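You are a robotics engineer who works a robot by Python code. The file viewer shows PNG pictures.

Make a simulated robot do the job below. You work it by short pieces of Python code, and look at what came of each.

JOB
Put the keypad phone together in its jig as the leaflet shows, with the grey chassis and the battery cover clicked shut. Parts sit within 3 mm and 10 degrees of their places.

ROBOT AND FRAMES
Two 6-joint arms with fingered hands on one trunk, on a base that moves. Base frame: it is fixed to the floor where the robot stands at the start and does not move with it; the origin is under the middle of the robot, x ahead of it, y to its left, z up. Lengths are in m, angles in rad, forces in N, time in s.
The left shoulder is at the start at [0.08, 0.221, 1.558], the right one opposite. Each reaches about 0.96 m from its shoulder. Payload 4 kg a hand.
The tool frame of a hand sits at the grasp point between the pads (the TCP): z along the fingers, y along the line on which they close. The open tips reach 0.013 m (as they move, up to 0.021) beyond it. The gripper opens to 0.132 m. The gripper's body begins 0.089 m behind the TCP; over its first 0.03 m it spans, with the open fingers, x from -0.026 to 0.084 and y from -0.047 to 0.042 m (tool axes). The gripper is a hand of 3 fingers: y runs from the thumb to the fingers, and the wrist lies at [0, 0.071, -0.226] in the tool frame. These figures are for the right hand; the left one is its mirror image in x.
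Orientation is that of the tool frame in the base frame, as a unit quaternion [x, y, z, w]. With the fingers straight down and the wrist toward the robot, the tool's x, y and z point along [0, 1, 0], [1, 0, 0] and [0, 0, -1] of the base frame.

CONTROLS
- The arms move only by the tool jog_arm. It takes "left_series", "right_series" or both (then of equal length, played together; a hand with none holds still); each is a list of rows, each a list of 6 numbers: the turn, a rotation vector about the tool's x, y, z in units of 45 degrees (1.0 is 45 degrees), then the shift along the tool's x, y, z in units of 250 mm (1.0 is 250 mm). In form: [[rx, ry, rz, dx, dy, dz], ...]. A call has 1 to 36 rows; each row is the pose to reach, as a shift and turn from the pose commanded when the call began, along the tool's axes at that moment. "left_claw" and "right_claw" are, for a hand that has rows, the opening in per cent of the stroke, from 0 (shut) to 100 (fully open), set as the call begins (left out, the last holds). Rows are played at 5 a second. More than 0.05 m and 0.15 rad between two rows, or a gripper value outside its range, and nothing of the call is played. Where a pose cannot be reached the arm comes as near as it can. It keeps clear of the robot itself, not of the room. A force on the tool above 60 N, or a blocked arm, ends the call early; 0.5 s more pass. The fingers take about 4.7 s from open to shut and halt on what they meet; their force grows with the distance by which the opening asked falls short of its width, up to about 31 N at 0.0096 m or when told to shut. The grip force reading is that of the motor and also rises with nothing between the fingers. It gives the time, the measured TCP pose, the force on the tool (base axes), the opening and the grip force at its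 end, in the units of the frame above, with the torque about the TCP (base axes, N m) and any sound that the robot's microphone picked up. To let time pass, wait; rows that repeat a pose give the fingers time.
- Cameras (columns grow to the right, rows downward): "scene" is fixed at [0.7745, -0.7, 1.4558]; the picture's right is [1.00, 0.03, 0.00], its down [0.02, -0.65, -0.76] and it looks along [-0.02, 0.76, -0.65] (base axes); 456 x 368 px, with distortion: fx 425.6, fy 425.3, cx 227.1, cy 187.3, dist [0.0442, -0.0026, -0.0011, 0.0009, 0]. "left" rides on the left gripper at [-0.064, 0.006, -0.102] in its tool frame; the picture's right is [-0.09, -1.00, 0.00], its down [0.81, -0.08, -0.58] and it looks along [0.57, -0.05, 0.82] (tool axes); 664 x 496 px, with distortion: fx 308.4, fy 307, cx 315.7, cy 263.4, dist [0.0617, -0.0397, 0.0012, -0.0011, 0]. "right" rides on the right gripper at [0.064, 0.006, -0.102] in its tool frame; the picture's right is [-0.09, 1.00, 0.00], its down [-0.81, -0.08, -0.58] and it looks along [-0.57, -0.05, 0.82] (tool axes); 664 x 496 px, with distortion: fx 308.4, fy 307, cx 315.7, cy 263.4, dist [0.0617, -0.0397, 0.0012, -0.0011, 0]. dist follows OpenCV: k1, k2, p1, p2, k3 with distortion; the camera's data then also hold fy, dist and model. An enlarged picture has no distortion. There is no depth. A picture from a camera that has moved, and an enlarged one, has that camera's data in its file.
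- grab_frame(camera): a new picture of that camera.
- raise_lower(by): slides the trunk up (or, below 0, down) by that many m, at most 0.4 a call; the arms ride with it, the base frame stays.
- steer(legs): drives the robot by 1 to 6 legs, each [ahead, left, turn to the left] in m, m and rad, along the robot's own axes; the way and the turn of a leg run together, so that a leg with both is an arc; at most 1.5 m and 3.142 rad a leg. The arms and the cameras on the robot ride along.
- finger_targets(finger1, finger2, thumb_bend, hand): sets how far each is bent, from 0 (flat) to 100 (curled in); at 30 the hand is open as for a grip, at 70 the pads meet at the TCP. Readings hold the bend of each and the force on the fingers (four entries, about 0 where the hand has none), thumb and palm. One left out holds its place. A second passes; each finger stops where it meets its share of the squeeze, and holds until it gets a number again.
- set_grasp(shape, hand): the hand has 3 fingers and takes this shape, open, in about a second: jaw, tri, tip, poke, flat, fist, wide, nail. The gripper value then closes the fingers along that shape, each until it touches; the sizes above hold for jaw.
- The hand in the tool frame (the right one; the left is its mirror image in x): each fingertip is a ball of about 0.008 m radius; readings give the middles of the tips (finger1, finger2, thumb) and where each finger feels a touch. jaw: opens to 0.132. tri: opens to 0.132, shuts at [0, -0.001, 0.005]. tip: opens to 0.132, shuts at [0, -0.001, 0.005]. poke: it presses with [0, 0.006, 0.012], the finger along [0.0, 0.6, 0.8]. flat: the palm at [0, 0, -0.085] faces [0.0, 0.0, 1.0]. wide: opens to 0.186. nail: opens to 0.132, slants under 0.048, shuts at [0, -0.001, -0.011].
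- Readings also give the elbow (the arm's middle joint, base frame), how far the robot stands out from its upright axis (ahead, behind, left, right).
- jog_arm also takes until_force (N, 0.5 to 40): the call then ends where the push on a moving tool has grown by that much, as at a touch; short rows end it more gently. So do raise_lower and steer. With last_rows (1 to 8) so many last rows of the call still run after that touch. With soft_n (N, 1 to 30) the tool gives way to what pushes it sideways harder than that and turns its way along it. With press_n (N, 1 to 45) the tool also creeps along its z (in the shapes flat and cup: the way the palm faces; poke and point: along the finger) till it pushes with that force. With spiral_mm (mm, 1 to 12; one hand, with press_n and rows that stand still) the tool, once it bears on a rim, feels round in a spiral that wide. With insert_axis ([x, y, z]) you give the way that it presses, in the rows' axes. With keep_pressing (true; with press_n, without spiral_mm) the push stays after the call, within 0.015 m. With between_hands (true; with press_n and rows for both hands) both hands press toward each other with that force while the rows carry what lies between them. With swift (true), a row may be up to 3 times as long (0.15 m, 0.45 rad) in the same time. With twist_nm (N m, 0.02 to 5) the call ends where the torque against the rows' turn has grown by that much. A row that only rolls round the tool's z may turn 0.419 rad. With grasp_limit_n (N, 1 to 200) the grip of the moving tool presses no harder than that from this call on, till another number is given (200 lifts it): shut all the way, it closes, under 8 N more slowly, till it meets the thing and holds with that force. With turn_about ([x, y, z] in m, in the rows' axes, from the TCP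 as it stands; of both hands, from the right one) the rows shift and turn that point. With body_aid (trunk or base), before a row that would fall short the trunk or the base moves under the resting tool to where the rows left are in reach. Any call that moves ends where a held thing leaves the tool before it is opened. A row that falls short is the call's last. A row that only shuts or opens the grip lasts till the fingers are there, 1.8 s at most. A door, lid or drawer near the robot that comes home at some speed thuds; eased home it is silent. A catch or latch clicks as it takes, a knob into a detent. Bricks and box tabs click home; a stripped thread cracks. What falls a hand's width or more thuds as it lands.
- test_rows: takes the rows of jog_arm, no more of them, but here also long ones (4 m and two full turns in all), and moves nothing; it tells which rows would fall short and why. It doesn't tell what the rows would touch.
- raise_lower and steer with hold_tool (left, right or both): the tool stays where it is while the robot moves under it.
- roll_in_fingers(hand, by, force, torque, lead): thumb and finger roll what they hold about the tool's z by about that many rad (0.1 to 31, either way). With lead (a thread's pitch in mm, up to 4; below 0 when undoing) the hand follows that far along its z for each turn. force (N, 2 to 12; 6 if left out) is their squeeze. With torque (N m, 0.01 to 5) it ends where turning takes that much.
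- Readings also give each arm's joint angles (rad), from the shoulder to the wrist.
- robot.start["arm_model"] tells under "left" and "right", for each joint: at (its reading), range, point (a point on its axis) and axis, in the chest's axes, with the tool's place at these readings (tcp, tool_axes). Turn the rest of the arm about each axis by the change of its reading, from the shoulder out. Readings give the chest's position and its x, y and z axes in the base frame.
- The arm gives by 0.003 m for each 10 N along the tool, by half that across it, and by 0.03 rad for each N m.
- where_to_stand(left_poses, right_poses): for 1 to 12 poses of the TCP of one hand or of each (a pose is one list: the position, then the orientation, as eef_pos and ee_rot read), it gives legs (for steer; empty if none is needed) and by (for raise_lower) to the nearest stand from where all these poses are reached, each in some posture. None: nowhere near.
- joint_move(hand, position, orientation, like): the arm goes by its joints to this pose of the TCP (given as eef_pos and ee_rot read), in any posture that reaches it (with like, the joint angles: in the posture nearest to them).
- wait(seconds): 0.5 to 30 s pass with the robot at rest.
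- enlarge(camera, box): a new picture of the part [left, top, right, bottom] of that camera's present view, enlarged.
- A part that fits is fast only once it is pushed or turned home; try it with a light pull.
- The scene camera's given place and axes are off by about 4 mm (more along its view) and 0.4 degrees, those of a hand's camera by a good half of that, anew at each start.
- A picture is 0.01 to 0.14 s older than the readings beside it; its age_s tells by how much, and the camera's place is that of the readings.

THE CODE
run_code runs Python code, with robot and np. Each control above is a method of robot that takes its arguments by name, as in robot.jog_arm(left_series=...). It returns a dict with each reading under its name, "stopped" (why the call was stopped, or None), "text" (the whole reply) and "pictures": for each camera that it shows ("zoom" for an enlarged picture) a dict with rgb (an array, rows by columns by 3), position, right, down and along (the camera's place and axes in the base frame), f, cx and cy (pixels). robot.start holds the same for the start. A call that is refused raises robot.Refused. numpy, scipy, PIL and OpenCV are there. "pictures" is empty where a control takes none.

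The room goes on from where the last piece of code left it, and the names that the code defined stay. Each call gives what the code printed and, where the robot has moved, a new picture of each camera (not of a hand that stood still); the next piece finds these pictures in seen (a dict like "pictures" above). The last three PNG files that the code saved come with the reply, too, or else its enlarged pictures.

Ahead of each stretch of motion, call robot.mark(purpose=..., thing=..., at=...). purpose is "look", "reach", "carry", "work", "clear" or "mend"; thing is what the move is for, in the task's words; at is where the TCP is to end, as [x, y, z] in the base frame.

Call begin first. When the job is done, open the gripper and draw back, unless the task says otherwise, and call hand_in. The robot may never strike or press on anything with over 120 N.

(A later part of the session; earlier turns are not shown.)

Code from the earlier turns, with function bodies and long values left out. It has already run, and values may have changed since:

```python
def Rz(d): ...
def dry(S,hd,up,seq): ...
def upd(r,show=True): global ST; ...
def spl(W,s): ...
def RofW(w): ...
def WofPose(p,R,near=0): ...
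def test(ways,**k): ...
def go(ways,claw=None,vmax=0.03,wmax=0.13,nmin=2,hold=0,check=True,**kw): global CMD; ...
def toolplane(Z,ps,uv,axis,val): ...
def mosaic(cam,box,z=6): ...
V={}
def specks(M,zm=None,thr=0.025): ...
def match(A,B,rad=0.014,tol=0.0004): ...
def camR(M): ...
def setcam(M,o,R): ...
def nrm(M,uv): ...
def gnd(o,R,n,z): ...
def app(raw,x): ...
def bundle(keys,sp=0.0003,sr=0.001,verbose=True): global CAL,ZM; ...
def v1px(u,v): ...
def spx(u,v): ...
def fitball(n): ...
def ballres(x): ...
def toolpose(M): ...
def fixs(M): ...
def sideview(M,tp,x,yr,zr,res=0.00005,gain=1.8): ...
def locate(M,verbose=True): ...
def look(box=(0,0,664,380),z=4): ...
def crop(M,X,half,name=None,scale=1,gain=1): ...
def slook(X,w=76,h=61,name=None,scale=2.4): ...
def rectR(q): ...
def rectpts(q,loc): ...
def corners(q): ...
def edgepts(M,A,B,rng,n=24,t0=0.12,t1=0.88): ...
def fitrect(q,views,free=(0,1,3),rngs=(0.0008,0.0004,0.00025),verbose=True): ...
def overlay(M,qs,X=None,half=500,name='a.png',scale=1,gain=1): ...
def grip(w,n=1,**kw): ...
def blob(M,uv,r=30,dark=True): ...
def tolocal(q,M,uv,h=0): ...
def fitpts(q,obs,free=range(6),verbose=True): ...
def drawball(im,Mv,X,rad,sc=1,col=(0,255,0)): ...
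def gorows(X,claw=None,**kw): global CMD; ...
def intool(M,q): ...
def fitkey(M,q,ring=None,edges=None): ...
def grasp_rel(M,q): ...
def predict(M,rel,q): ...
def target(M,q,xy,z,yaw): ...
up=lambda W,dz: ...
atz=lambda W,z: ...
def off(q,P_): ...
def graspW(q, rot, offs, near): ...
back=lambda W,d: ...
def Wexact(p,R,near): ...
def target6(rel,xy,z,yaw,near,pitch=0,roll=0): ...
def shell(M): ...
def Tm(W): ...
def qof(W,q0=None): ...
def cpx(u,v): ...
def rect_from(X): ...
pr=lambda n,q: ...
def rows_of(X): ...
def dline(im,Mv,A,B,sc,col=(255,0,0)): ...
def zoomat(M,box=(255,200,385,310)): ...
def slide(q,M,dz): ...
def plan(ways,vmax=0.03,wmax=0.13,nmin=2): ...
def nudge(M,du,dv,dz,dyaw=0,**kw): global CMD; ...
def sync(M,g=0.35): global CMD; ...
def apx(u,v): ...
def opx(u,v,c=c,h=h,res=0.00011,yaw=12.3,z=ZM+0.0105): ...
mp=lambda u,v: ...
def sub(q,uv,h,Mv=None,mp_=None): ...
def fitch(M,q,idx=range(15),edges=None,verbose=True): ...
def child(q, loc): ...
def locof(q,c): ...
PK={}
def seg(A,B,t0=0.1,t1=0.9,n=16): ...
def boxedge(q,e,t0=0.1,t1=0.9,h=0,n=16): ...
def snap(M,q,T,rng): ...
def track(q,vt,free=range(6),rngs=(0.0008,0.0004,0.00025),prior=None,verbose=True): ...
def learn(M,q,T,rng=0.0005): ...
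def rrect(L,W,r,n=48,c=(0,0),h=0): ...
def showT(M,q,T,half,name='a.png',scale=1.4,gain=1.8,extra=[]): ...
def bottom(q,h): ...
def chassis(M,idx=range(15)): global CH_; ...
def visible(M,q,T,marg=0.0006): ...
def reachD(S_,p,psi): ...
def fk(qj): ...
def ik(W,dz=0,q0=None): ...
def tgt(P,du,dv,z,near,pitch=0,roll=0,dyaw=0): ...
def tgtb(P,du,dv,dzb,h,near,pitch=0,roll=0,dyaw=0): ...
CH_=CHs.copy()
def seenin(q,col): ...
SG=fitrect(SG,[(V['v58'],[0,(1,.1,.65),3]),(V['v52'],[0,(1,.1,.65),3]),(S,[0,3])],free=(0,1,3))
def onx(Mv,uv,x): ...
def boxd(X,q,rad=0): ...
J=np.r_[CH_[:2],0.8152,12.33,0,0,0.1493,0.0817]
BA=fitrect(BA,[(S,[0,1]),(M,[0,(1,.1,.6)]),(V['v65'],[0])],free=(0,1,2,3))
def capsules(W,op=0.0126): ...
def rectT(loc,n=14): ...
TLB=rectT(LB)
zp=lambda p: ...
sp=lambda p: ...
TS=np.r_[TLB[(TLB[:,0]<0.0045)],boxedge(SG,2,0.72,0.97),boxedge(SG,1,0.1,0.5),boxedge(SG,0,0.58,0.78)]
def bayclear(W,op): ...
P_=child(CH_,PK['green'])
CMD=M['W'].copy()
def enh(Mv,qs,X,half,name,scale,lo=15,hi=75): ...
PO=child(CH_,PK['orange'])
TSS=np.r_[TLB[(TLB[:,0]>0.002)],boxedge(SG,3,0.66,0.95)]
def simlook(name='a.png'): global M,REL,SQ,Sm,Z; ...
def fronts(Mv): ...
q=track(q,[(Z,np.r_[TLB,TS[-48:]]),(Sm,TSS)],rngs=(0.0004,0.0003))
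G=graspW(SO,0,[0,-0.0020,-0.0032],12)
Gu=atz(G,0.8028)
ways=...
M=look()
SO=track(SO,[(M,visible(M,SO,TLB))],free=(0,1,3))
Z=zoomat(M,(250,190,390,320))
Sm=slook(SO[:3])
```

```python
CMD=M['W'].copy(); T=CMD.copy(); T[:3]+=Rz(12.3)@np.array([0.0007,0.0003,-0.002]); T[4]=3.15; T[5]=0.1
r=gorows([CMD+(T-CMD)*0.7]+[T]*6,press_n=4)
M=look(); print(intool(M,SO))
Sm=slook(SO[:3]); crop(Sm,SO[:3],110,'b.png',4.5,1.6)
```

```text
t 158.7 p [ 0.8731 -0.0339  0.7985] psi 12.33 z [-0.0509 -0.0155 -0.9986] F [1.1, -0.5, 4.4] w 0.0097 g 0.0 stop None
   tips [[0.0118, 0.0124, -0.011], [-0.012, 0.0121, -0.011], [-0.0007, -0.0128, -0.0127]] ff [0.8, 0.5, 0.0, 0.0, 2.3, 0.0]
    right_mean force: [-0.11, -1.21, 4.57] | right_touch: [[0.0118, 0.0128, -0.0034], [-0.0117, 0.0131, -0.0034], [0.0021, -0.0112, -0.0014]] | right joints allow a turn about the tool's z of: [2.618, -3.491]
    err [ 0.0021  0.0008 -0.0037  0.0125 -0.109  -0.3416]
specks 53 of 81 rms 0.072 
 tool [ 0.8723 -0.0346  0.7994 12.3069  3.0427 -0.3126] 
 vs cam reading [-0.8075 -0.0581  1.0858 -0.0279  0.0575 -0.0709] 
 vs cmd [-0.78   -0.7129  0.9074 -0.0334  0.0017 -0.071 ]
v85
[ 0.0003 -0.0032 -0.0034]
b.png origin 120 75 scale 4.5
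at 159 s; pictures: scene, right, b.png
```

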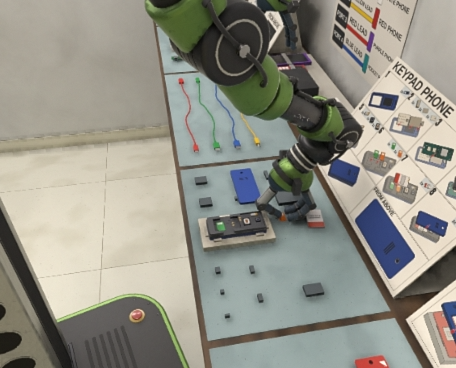

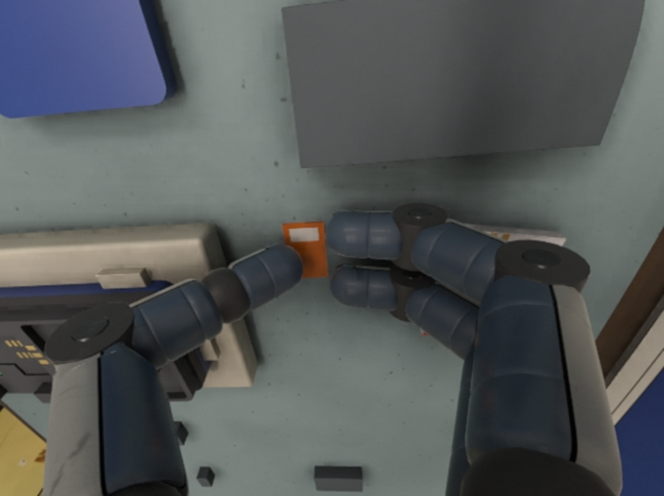

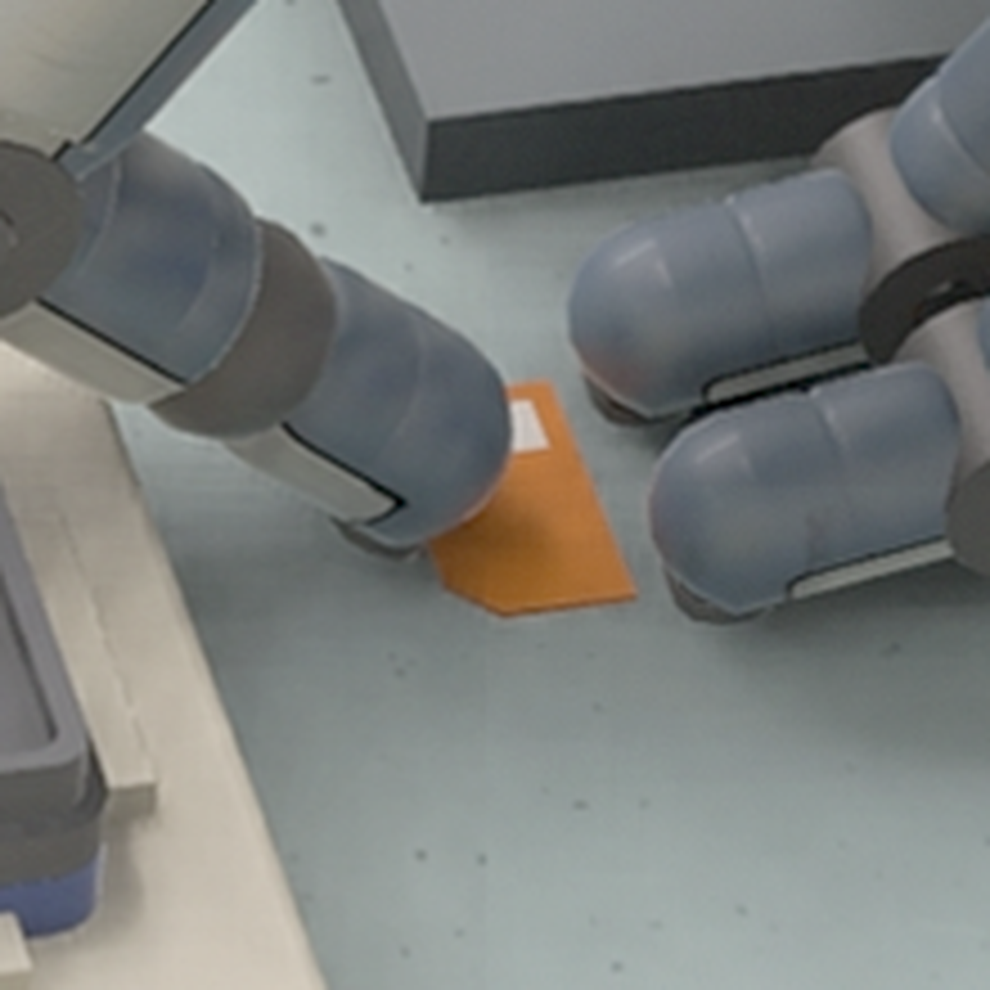

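```python
CMD=M['W'].copy()
r=gorows([CMD]*2,claw=0.0005,press_n=5,grasp_limit_n=5)
M=look(); Z=zoomat(M,(250,190,390,320))
tp=toolpose(M); q=SO.copy(); it=intool(M,SO); q[:3]=tp[0]+tp[1]@np.array([it[0],-0.0018,-0.0034]); q[2]=0.803; q[3]=M['W'][3]
q=track(q,[(Z,TS)],free=(0,1,3),rngs=(0.001,0.0005,0.00025)); q=track(q,[(Z,TS)],prior=[.001,.001,.0002,5,1,1],rngs=(0.0003,0.0002)); print(intool(M,q))
showT(Z,q,TS,330,'a.png',1.6); REL=grasp_rel(M,q); SQ=q.copy()
P_=child(CH_,PK['orange'])
def tgte(P,du,dv,dz,pitch,near=12):
    # low (-u) bottom edge of the card at du from its seated place, dz above the bay floor
    e=P[:3]+Rz(P[3])@np.array([du-7.5,dv,dz])/1000; t=e+rectR([0,0,0,P[3],pitch,0])@np.array([0.0075,0,0.0008]); return target6(REL,t[:2],t[2],P[3],near,pitch,0)
for pitch in (0,-10,-15,-18,-21):
    for h in (-0.7,1,6.5):
        T=tgte(P_,0,0,h,pitch); print(pitch,h,T,bayclear(T,0.0045),ik(T)[1].min().round(3))
```

```text
t 159.8 p [ 0.8732 -0.0336  0.7986] psi 12.33 z [-0.0509 -0.0155 -0.9986] F [-0.4, -1.3, 3.0] w 0.0063 g 5.1 stop None
   tips [[0.0124, 0.0101, -0.0113], [-0.0119, 0.01, -0.0112], [-0.0002, -0.0127, -0.0119]] ff [2.4, 3.1, 0.0, 0.1, 6.1, 0.2]
    right_mean force: [-0.12, -1.62, 4.97] | right_touch: [[0.01, 0.0059, -0.0028], [-0.0103, 0.0059, -0.0035], [0.0011, -0.0096, -0.002]] | right joints allow a turn about the tool's z of: [2.618, -3.491]
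    err [ 0.0009  0.001  -0.0008  0.0334 -0.0017  0.071 ]
specks 53 of 83 rms 0.069 
 tool [ 0.8724 -0.0343  0.7995 12.3088  3.1178 -0.3274] 
 vs cam reading [-0.7244 -0.0557  1.1222 -0.0389  0.0684 -0.071 ] 
 vs cmd [-0.7872 -0.6596  0.8731 -0.0316  0.0768 -0.0858]
v86
track [870.59 -34.54 803.    12.54   0.     0.  ] n 93 med 0.35 p90 0.93
track [870.58 -34.39 803.21  12.64  -1.19  -0.  ] n 96 med 0.14 p90 0.38
[ 0.0002 -0.002  -0.0036]
a.png origin 25 44 scale 1.6
0 -0.7 [ 0.7659 -0.085   0.8235 12.3032  4.3089 -0.3298] [13.2, -7.4, 11.6, 11.4, -2.3, -2.8, -2.0] 0.051
0 1 [ 0.7659 -0.085   0.8252 12.3032  4.3089 -0.3298] [14.4, -5.7, 12.4, 12.2, -1.7, -2.2, -0.3] 0.046
0 6.5 [ 0.7659 -0.085   0.8307 12.3032  4.3089 -0.3298] [18.5, -0.3, 15.2, 15.1, 1.6, 1.4, 5.2] 0.028
-10 -0.7 [ 0.7663 -0.0849  0.8252 12.2766 -5.691  -0.2694] [8.2, -3.6, 9.9, 9.8, -0.9, -1.3, -1.0] 0.169
-10 1 [ 0.7663 -0.0849  0.8269 12.2766 -5.691  -0.2694] [9.5, -1.9, 10.7, 10.6, 0.1, -0.2, 0.7] 0.164
-10 6.5 [ 0.7663 -0.0849  0.8324 12.2766 -5.691  -0.2694] [14.2, 3.3, 13.6, 13.5, 4.6, 4.4, 6.2] 0.148
-15 -0.7 [  0.7664  -0.0849   0.826   12.2632 -10.6909  -0.2369] [5.6, -1.6, 9.2, 9.1, 0.1, -0.3, -1.3] 0.241
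-15 1 [  0.7664  -0.0849   0.8277  12.2632 -10.6909  -0.2369] [7.0, -0.1, 9.9, 9.8, 1.3, 1.0, 0.4] 0.236
-15 6.5 [  0.7664  -0.0849   0.8332  12.2632 -10.6909  -0.2369] [11.7, 5.1, 12.8, 12.7, 6.0, 5.9, 5.9] 0.219
-18 -0.7 [  0.7664  -0.0849   0.8265  12.2552 -13.6908  -0.2166] [4.0, -0.5, 8.8, 8.7, 0.7, 0.4, -1.5] 0.287
-18 1 [  0.7664  -0.0849   0.8282  12.2552 -13.6908  -0.2166] [5.5, 1.0, 9.5, 9.4, 2.0, 1.8, 0.2] 0.282
-18 6.5 [  0.7664  -0.0849   0.8337  12.2552 -13.6908  -0.2166] [10.3, 6.2, 12.3, 12.2, 6.8, 6.7, 5.7] 0.266
-21 -0.7 [  0.7664  -0.0849   0.827   12.247  -16.6908  -0.1958] [2.4, 0.7, 8.5, 8.4, 1.4, 1.1, -1.8] 0.336
-21 1 [  0.7664  -0.0849   0.8287  12.247  -16.6908  -0.1958] [3.9, 2.1, 9.1, 9.0, 2.8, 2.5, -0.1] 0.331
-21 6.5 [  0.7664  -0.0849   0.8342  12.247  -16.6908  -0.1958] [8.8, 7.2, 11.8, 11.7, 7.7, 7.5, 5.4] 0.314
at 160 s; pictures: scene, right, a.png
```

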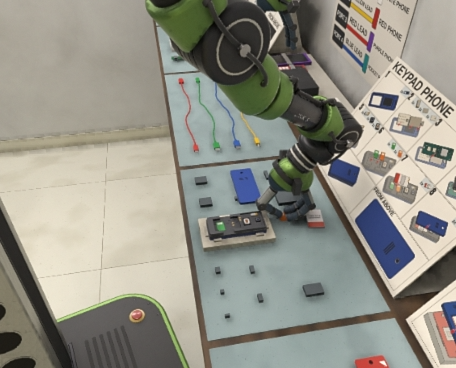

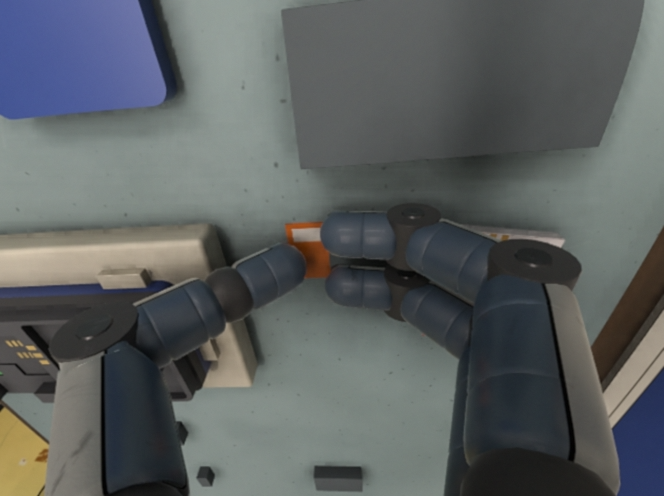

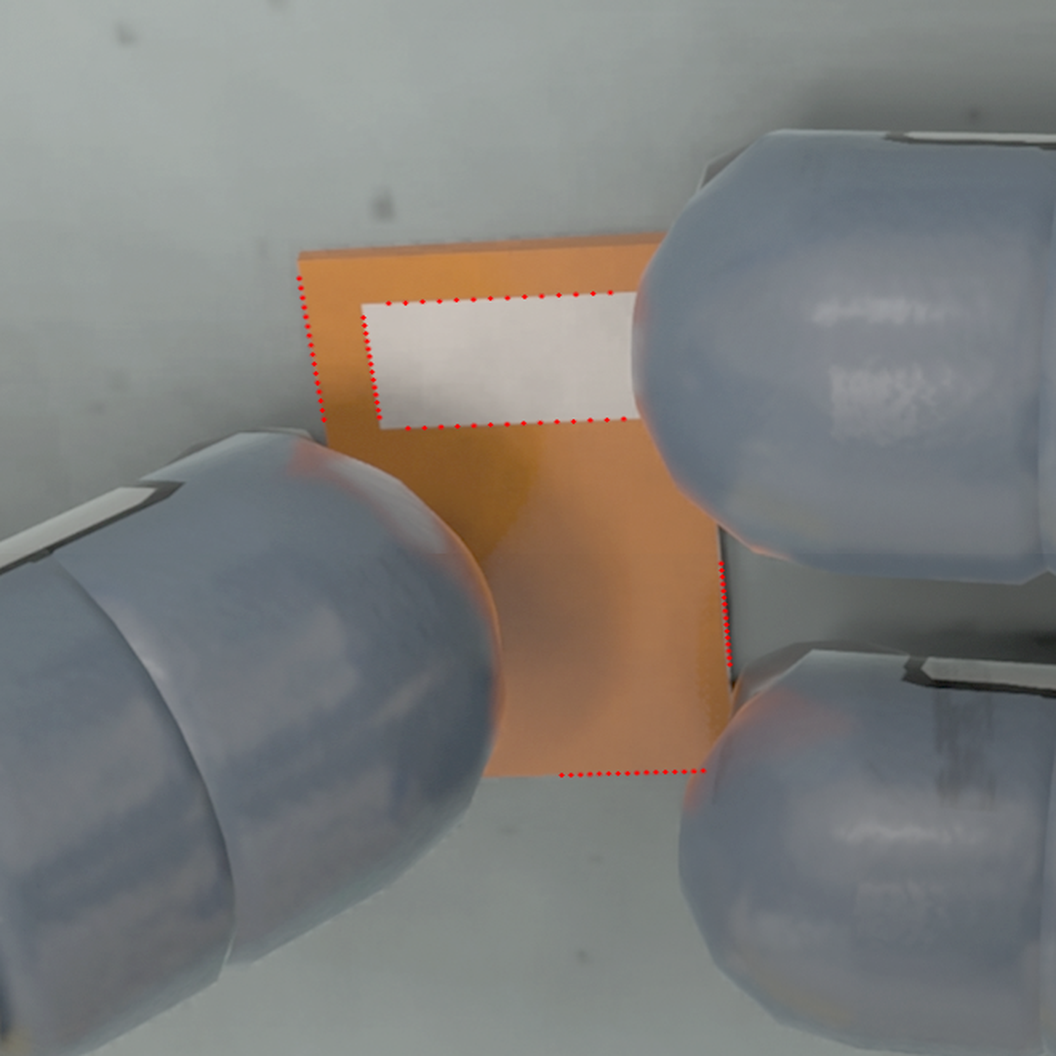

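```python
CMD=M['W'].copy(); CMD[2]-=0.0014
T=tgte(P_,0.15,0,-0.3,-18); Tu=up(T,0.0035)
ways=[atz(CMD,0.815),np.r_[CMD[:2],0.848,12.3,2,0],np.r_[0.83,-0.055,0.849,12.3,-4,0],np.r_[T[:2],0.847,T[3:]],Tu]
for x in plan(ways,0.017): print(x,round(boxd(capsules(x,.0045),CH_,0.005)*1000,1),ik(x)[1].min().round(3))
robot.mark(purpose='carry',thing='orange SIM card',at=[float(a) for a in T[:3]])
r=go(ways,vmax=0.017)
simlook()
def lowedge():
    e=rectpts(SQ,np.array([[-0.0075,0.0125,-0.0008],[-0.0075,-0.0085,-0.0008]])); d=(e-P_[:3])@Rz(P_[3])*1000; print('low edge',(d+[[7.5,-12.5,0],[7.5,8.5,0]]).round(2).tolist(),bayclear(M['W'],0.0045))
lowedge()
```

```text
[ 0.8724 -0.0343  0.8033 12.3087  3.1043 -0.3235] 7.5 0.355
[ 0.8724 -0.0343  0.8138 12.3078  2.9952 -0.2915] 14.2 0.264
[ 0.8724 -0.0343  0.8296 12.3049  2.6216 -0.1821] 24.4 0.174
[ 0.8675 -0.0367  0.8437 12.3012  1.4565 -0.0441] 30.6 0.104
[ 0.8542 -0.0432  0.8483 12.3    -0.5752 -0.0009] 24.3 0.08
[ 0.84   -0.0501  0.8487 12.2986 -2.6044 -0.0067] 17.9 0.083
[ 0.8258 -0.0569  0.8486 12.2937 -4.6923 -0.0303] 17.1 0.095
[ 0.8116 -0.0636  0.8484 12.2863 -6.8244 -0.0663] 16.4 0.117
[ 0.7973 -0.0704  0.848  12.2769 -8.9894 -0.1115] 15.5 0.145
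[  0.7832  -0.077    0.8463  12.2669 -11.1519  -0.1599] 13.2 0.183
[  0.7714  -0.0826   0.841   12.2586 -12.9542  -0.2001] 7.5 0.23
[  0.767   -0.0846   0.834   12.2554 -13.6276  -0.2152] 0.4 0.264
[  0.7666  -0.0848   0.8309  12.2552 -13.6898  -0.2166] -2.8 0.274
[  0.7665  -0.0848   0.8304  12.2552 -13.6908  -0.2166] -3.2 0.275
t 163.5 p [ 0.7657 -0.0846  0.8327] psi 12.42 z [ 0.2275  0.0516 -0.9724] F [-0.1, 0.0, -0.6] w 0.0059 g 5.2 stop None
   tips [[0.0124, 0.0101, -0.0113], [-0.0119, 0.01, -0.0112], [-0.0002, -0.0127, -0.0119]] ff [1.6, 2.4, 0.1, 0.0, 3.9, 0.0]
    right_touch: [[0.0097, 0.0048, -0.0027], [-0.009, 0.0045, -0.003], [-0.0009, -0.0102, -0.0024]] | right joints allow a turn about the tool's z of: [2.094, -3.665]
    err [-0.0008  0.0002  0.0023  0.1729  0.2003  0.3001]
specks 99 of 159 rms 0.074 
 tool [  0.766   -0.0851   0.8322  12.3505 -13.361    0.2551] 
 vs cam reading [-0.4939  0.509   0.9858 -0.0035 -0.06    0.0265] 
 vs cmd [-0.5839 -0.2935  1.7704  0.0953  0.3299  0.4717]
v87
track [762.98 -85.44 835.26  12.04 -18.58   0.85] n 96 med 0.11 p90 0.21
offset u -1.00 v -0.07 z 7.31 yaw -0.59
track [763.04 -85.57 835.03  12.26 -18.85   0.59] n 134 med 0.06 p90 0.26
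[ 0.0002 -0.0022 -0.0034]
offset u -0.96 v -0.22 z 7.08 yaw -0.37
b.png origin 119 63 scale 4.5
low edge [[-0.52, -0.17, 4.78], [-0.59, -0.17, 4.58]] [8.9, 4.9, 11.7, 11.1, 5.6, 5.1, 4.2]
at 164 s; pictures: scene, right, a.png, b.png
```

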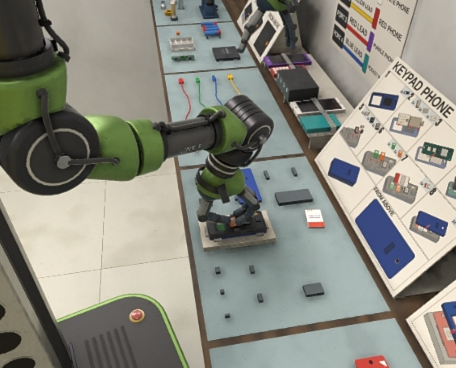

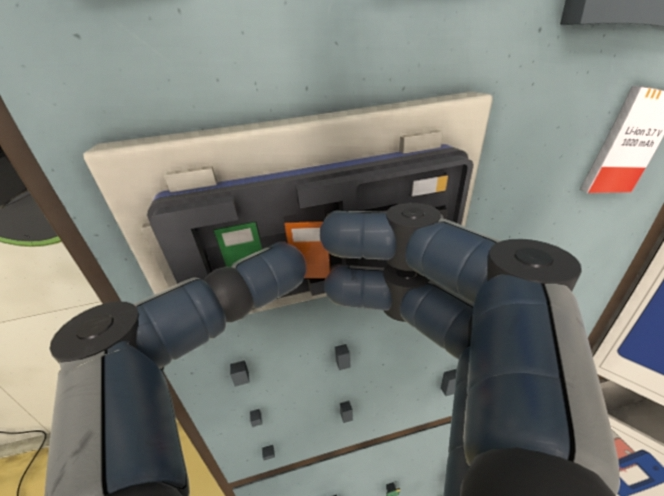

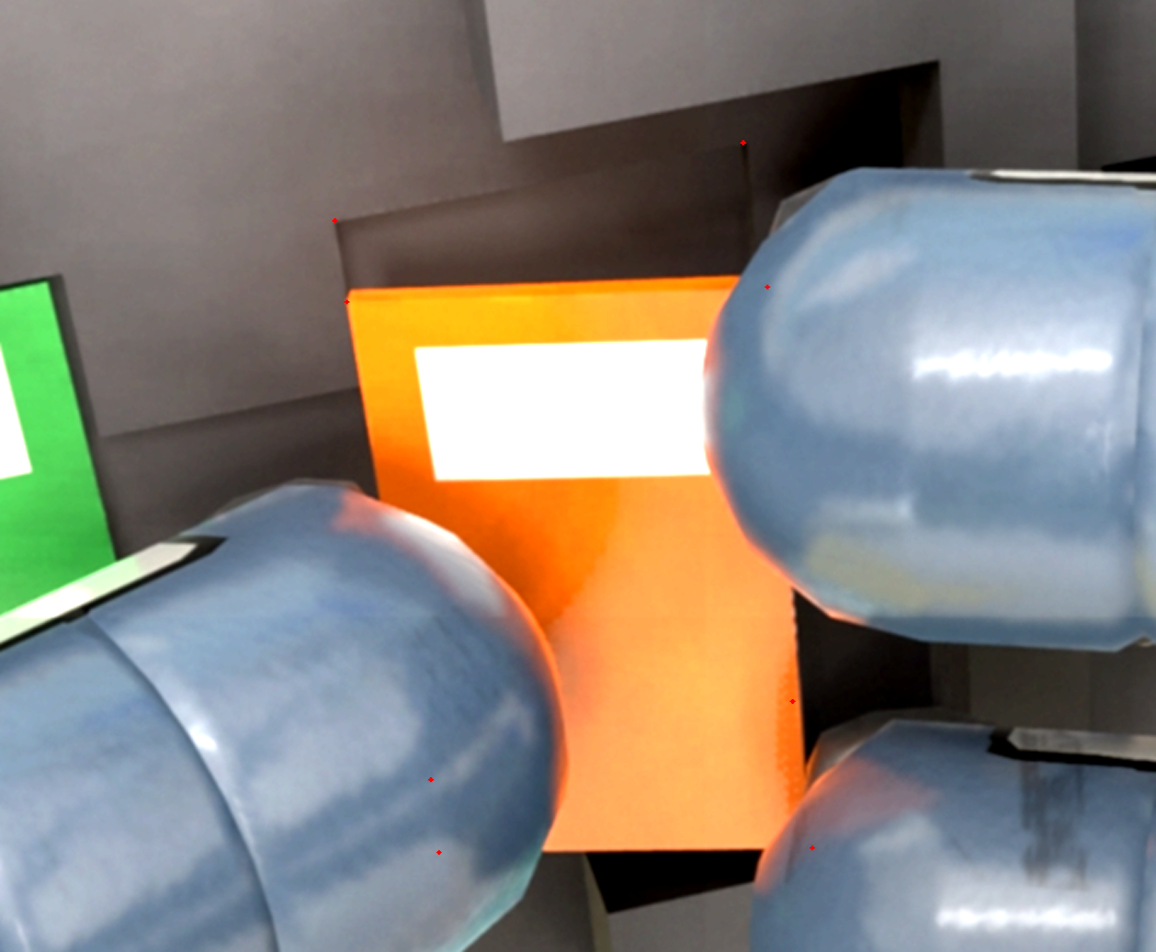

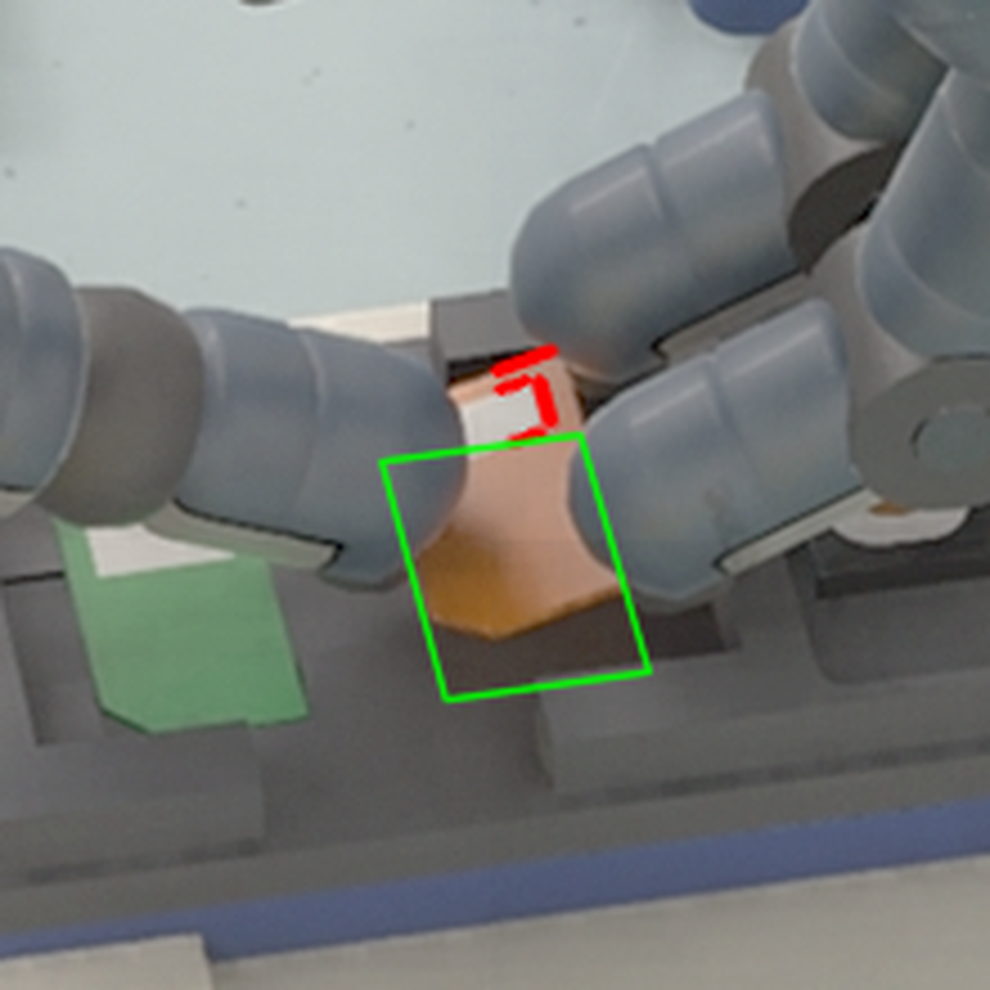

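```python
sync(M,0.6); CMD[2]=M['W'][2]-0.0003
T=tgte(P_,0.2,0,0.5,-18.5)
r=go([T],vmax=0.003,nmin=5)
simlook(); lowedge()
```

```text
t 164.7 p [ 0.767  -0.0856  0.8272] psi 12.37 z [ 0.2241  0.044  -0.9736] F [-1.0, 0.2, 0.8] w 0.0052 g 4.7 stop None
   tips [[0.0115, 0.0115, -0.0096], [-0.0125, 0.0111, -0.0099], [-0.0002, -0.0127, -0.0119]] ff [3.4, 1.9, 0.0, 0.1, 4.3, 0.0]
    right_touch: [[0.0098, 0.0074, -0.0028], [-0.0102, 0.0056, -0.0024], [-0.0003, -0.0106, -0.0024]] | right joints allow a turn about the tool's z of: [2.094, -3.665]
    err [ 0.0003 -0.0008 -0.0008 -0.2597 -0.1881  0.0247]
specks 92 of 145 rms 0.076 
 tool [  0.7671  -0.0852   0.8273  12.4213 -13.1775  -0.2776] 
 vs cam reading [ 0.4384 -0.4955  0.4079 -0.0861  0.0221  0.0788] 
 vs cmd [ 0.4673 -0.4551 -0.6446 -0.1766 -0.1667  0.0305]
v88
track [764.61 -85.41 830.24  12.49 -16.27  -0.79] n 96 med 0.11 p90 0.16
offset u 0.57 v -0.41 z 2.28 yaw -0.14
track [764.68 -85.55 830.    12.67 -16.29  -1.07] n 134 med 0.08 p90 0.27
[ 0.0002 -0.0018 -0.0032]
offset u 0.61 v -0.57 z 2.04 yaw 0.03
b.png origin 124 73 scale 4.5
low edge [[0.97, -0.58, -0.28], [0.87, -0.57, 0.09]] [5.4, -0.1, 9.8, 8.7, 1.6, 0.7, -0.6]
at 165 s; pictures: scene, right, a.png, b.png
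```

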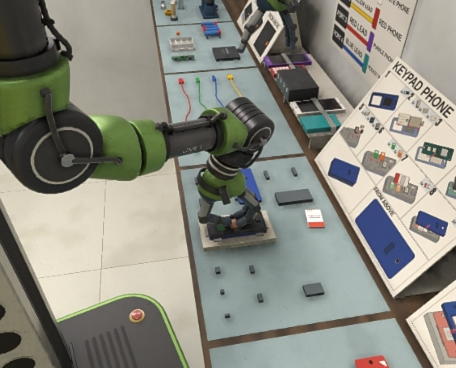

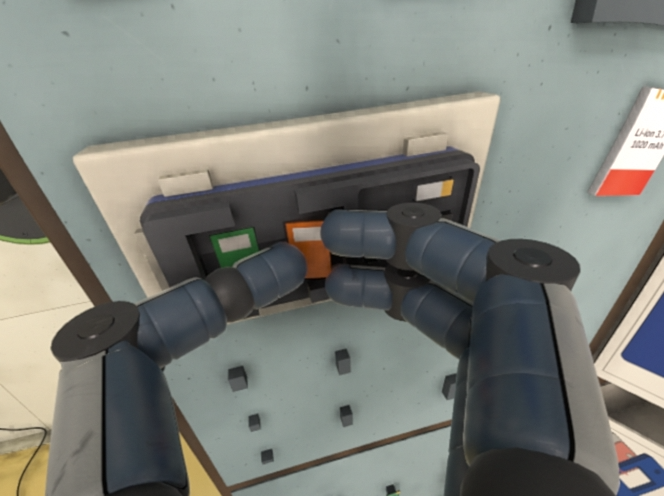

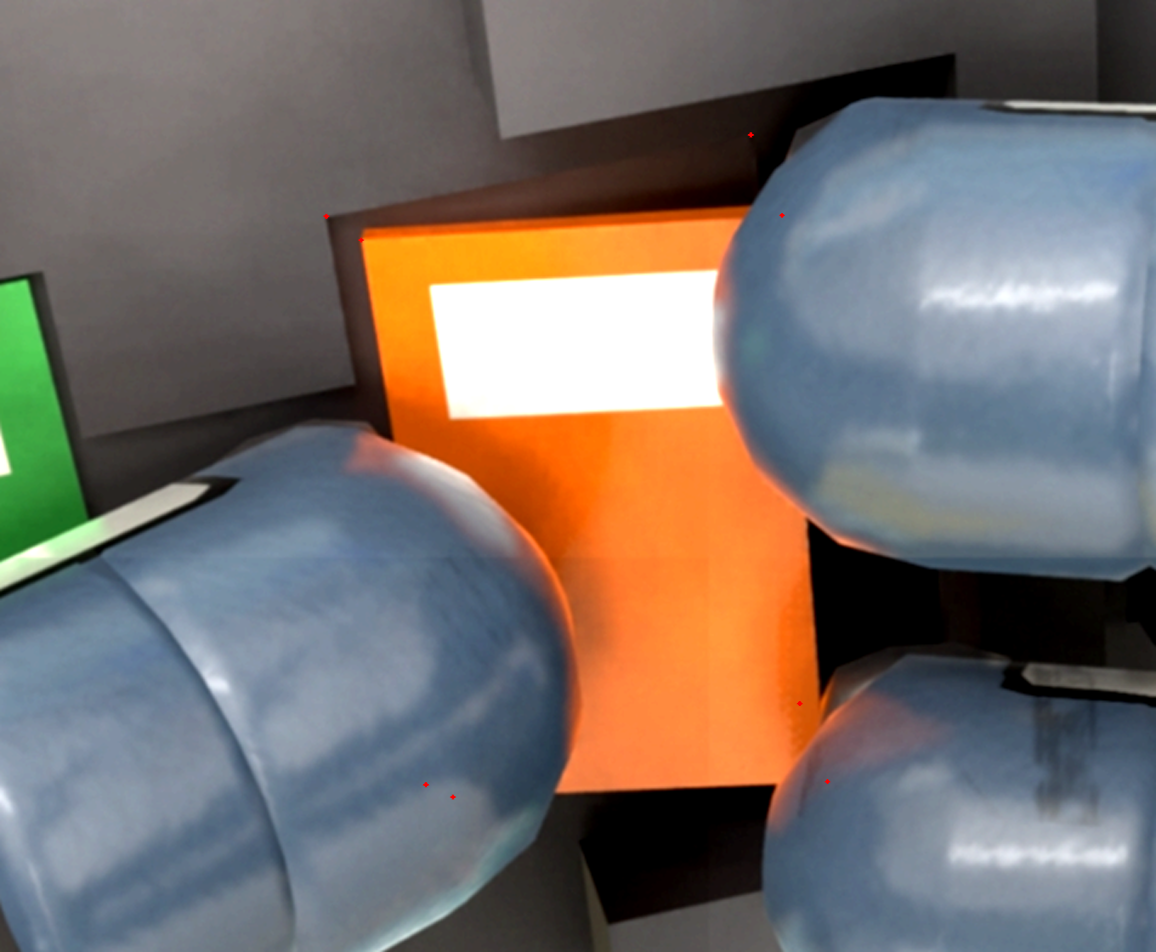

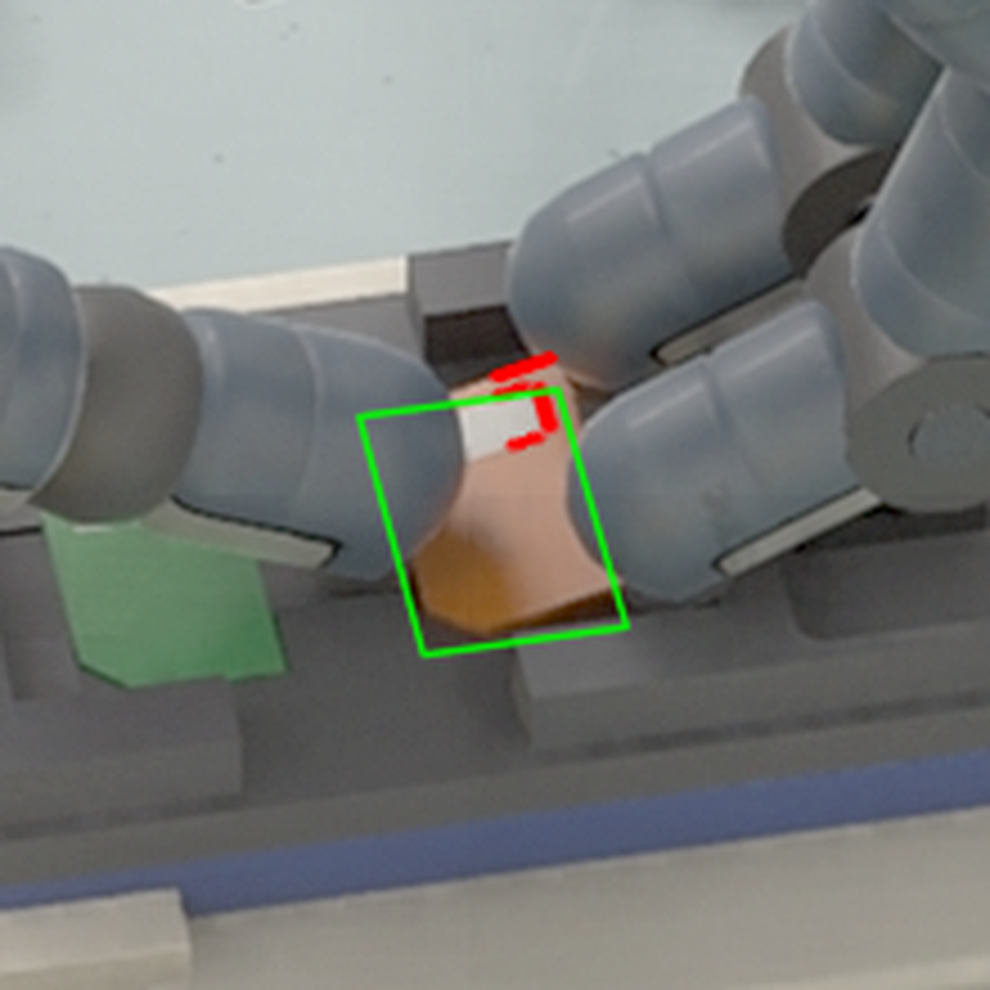

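```python
r=nudge(M,-0.65,0.42,0.05)
simlook(); lowedge()
```

```text
t 165.5 p [ 0.7666 -0.0842  0.8288] psi 12.37 z [ 0.2241  0.044  -0.9736] F [1.0, 0.4, -0.8] w 0.0052 g 5.1 stop None
   tips [[0.0115, 0.0115, -0.0096], [-0.0125, 0.0111, -0.0099], [-0.0002, -0.0127, -0.0119]] ff [2.0, 2.2, 0.1, 0.0, 4.0, 0.1]
    right_mean force: [-0.08, 0.15, 0.18] | right_touch: [[0.0094, 0.0052, -0.0032], [-0.0092, 0.005, -0.0029], [-0.0009, -0.0099, -0.0017]] | right joints allow a turn about the tool's z of: [2.094, -3.665]
    err [ 0.0002  0.0008  0.0014 -0.0831 -0.0214 -0.0058]
specks 96 of 145 rms 0.077 
 tool [  0.7659  -0.0846   0.828   12.4202 -13.2098  -0.267 ] 
 vs cam reading [-0.4072  0.3226 -0.1145 -0.0816 -0.0589  0.0928] 
 vs cmd [-0.5092  0.3189  0.6168 -0.0011 -0.0322  0.0106]
v89
track [763.46 -84.91 830.71  12.5  -16.15  -1.14] n 96 med 0.12 p90 0.17
offset u -0.45 v 0.31 z 2.75 yaw -0.14
track [763.48 -84.95 830.65  12.49 -15.99  -1.21] n 134 med 0.07 p90 0.29
[ 0.0002 -0.0018 -0.0031]
offset u -0.44 v 0.27 z 2.69 yaw -0.15
b.png origin 120 70 scale 4.5
low edge [[-0.04, 0.29, 0.37], [-0.22, 0.29, 0.79]] [5.4, 1.0, 9.2, 9.6, 1.6, 1.8, 0.1]
at 166 s; pictures: scene, a.png, b.png
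```

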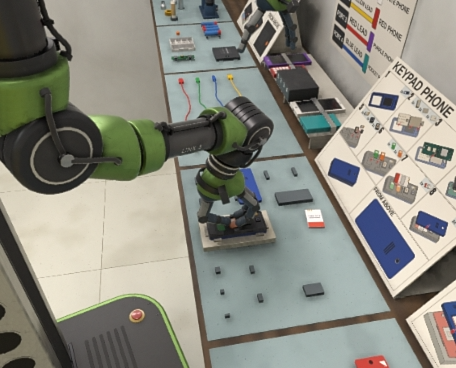

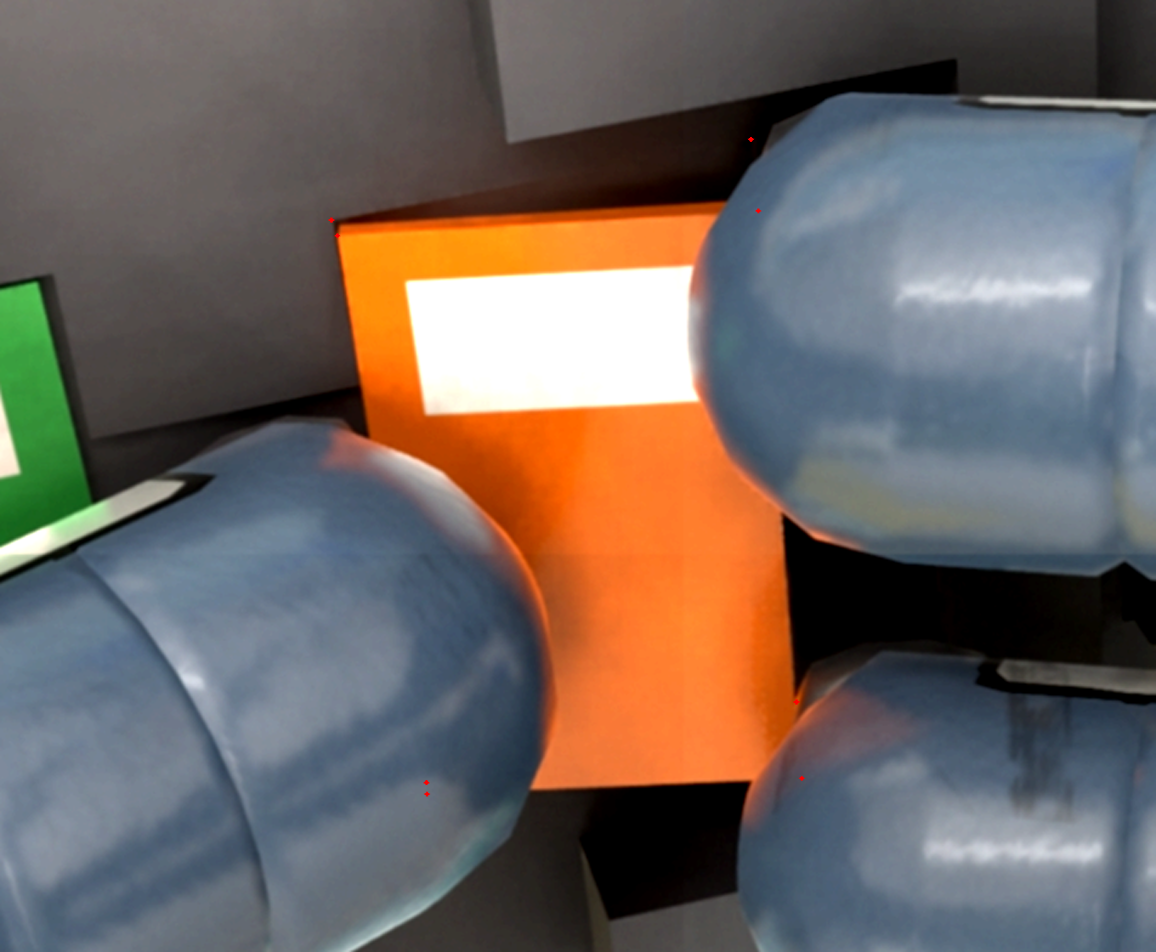

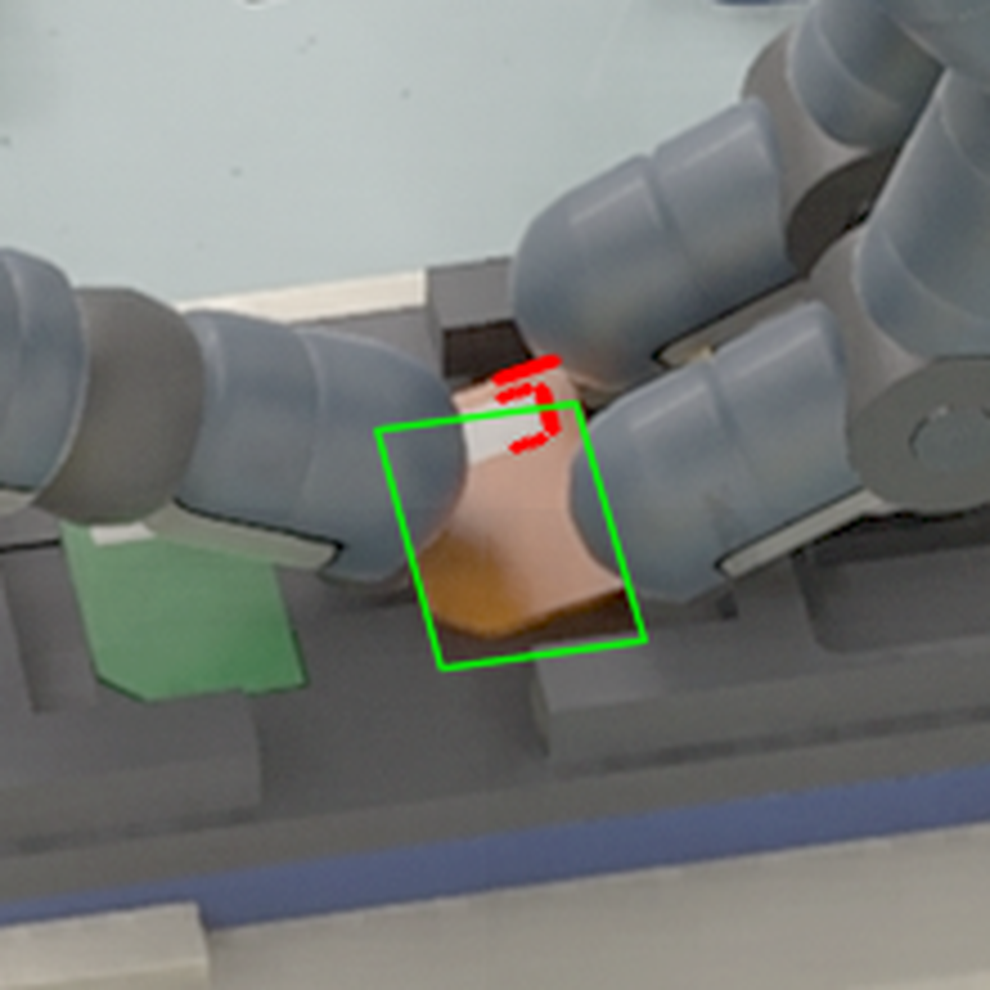

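```python
robot.mark(purpose='clear',thing='orange SIM card',at=[float(a) for a in CMD[:3]])
r=grip(0.0090)
M=look(); Z=zoomat(M,(250,190,390,320)); Sm=slook(P_[:3])
enh(Z,[P_],P_[:3],(340,280),'a.png',1.7,15,100); crop(Sm,P_[:3],110,'b.png',4.5,1.8)
q=SO.copy(); q[:3]=P_[:3]-[0,0,0.0002]; q[3]=P_[3]
q=track(q,[(Z,np.r_[TLB,TS[-48:]]),(Sm,TSS)],rngs=(0.0008,0.0004,0.0003)); off(q,P_)
```

```text
t 166.2 p [ 0.7666 -0.0842  0.8288] psi 12.37 z [ 0.2241  0.044  -0.9736] F [-0.8, -0.1, 0.2] w 0.0085 g 0.0 stop None
   tips [[0.0126, 0.0125, -0.01], [-0.0115, 0.0117, -0.01], [0.0005, -0.0138, -0.0121]] ff [0.0, 0.0, 0.0, 0.0, 0.0, 0.1]
    right_mean force: [0.31, -0.16, -0.08] | right joints allow a turn about the tool's z of: [2.094, -3.665]
specks 96 of 160 rms 0.072 
 tool [  0.7659  -0.0847   0.8279  12.4163 -13.1962  -0.2742] 
 vs cam reading [-0.3913  0.2712 -0.0877 -0.0788 -0.0599  0.0916] 
 vs cmd [-0.5237  0.2478  0.5458 -0.005  -0.0186  0.0034]
v90
b.png origin 122 78 scale 4.5
track [764.44 -84.88 826.99  12.33  -0.37   0.01] n 148 med 0.14 p90 0.26
offset u 0.29 v 0.14 z -0.20 yaw -0.31
at 166 s; pictures: scene, right, a.png, b.png
```

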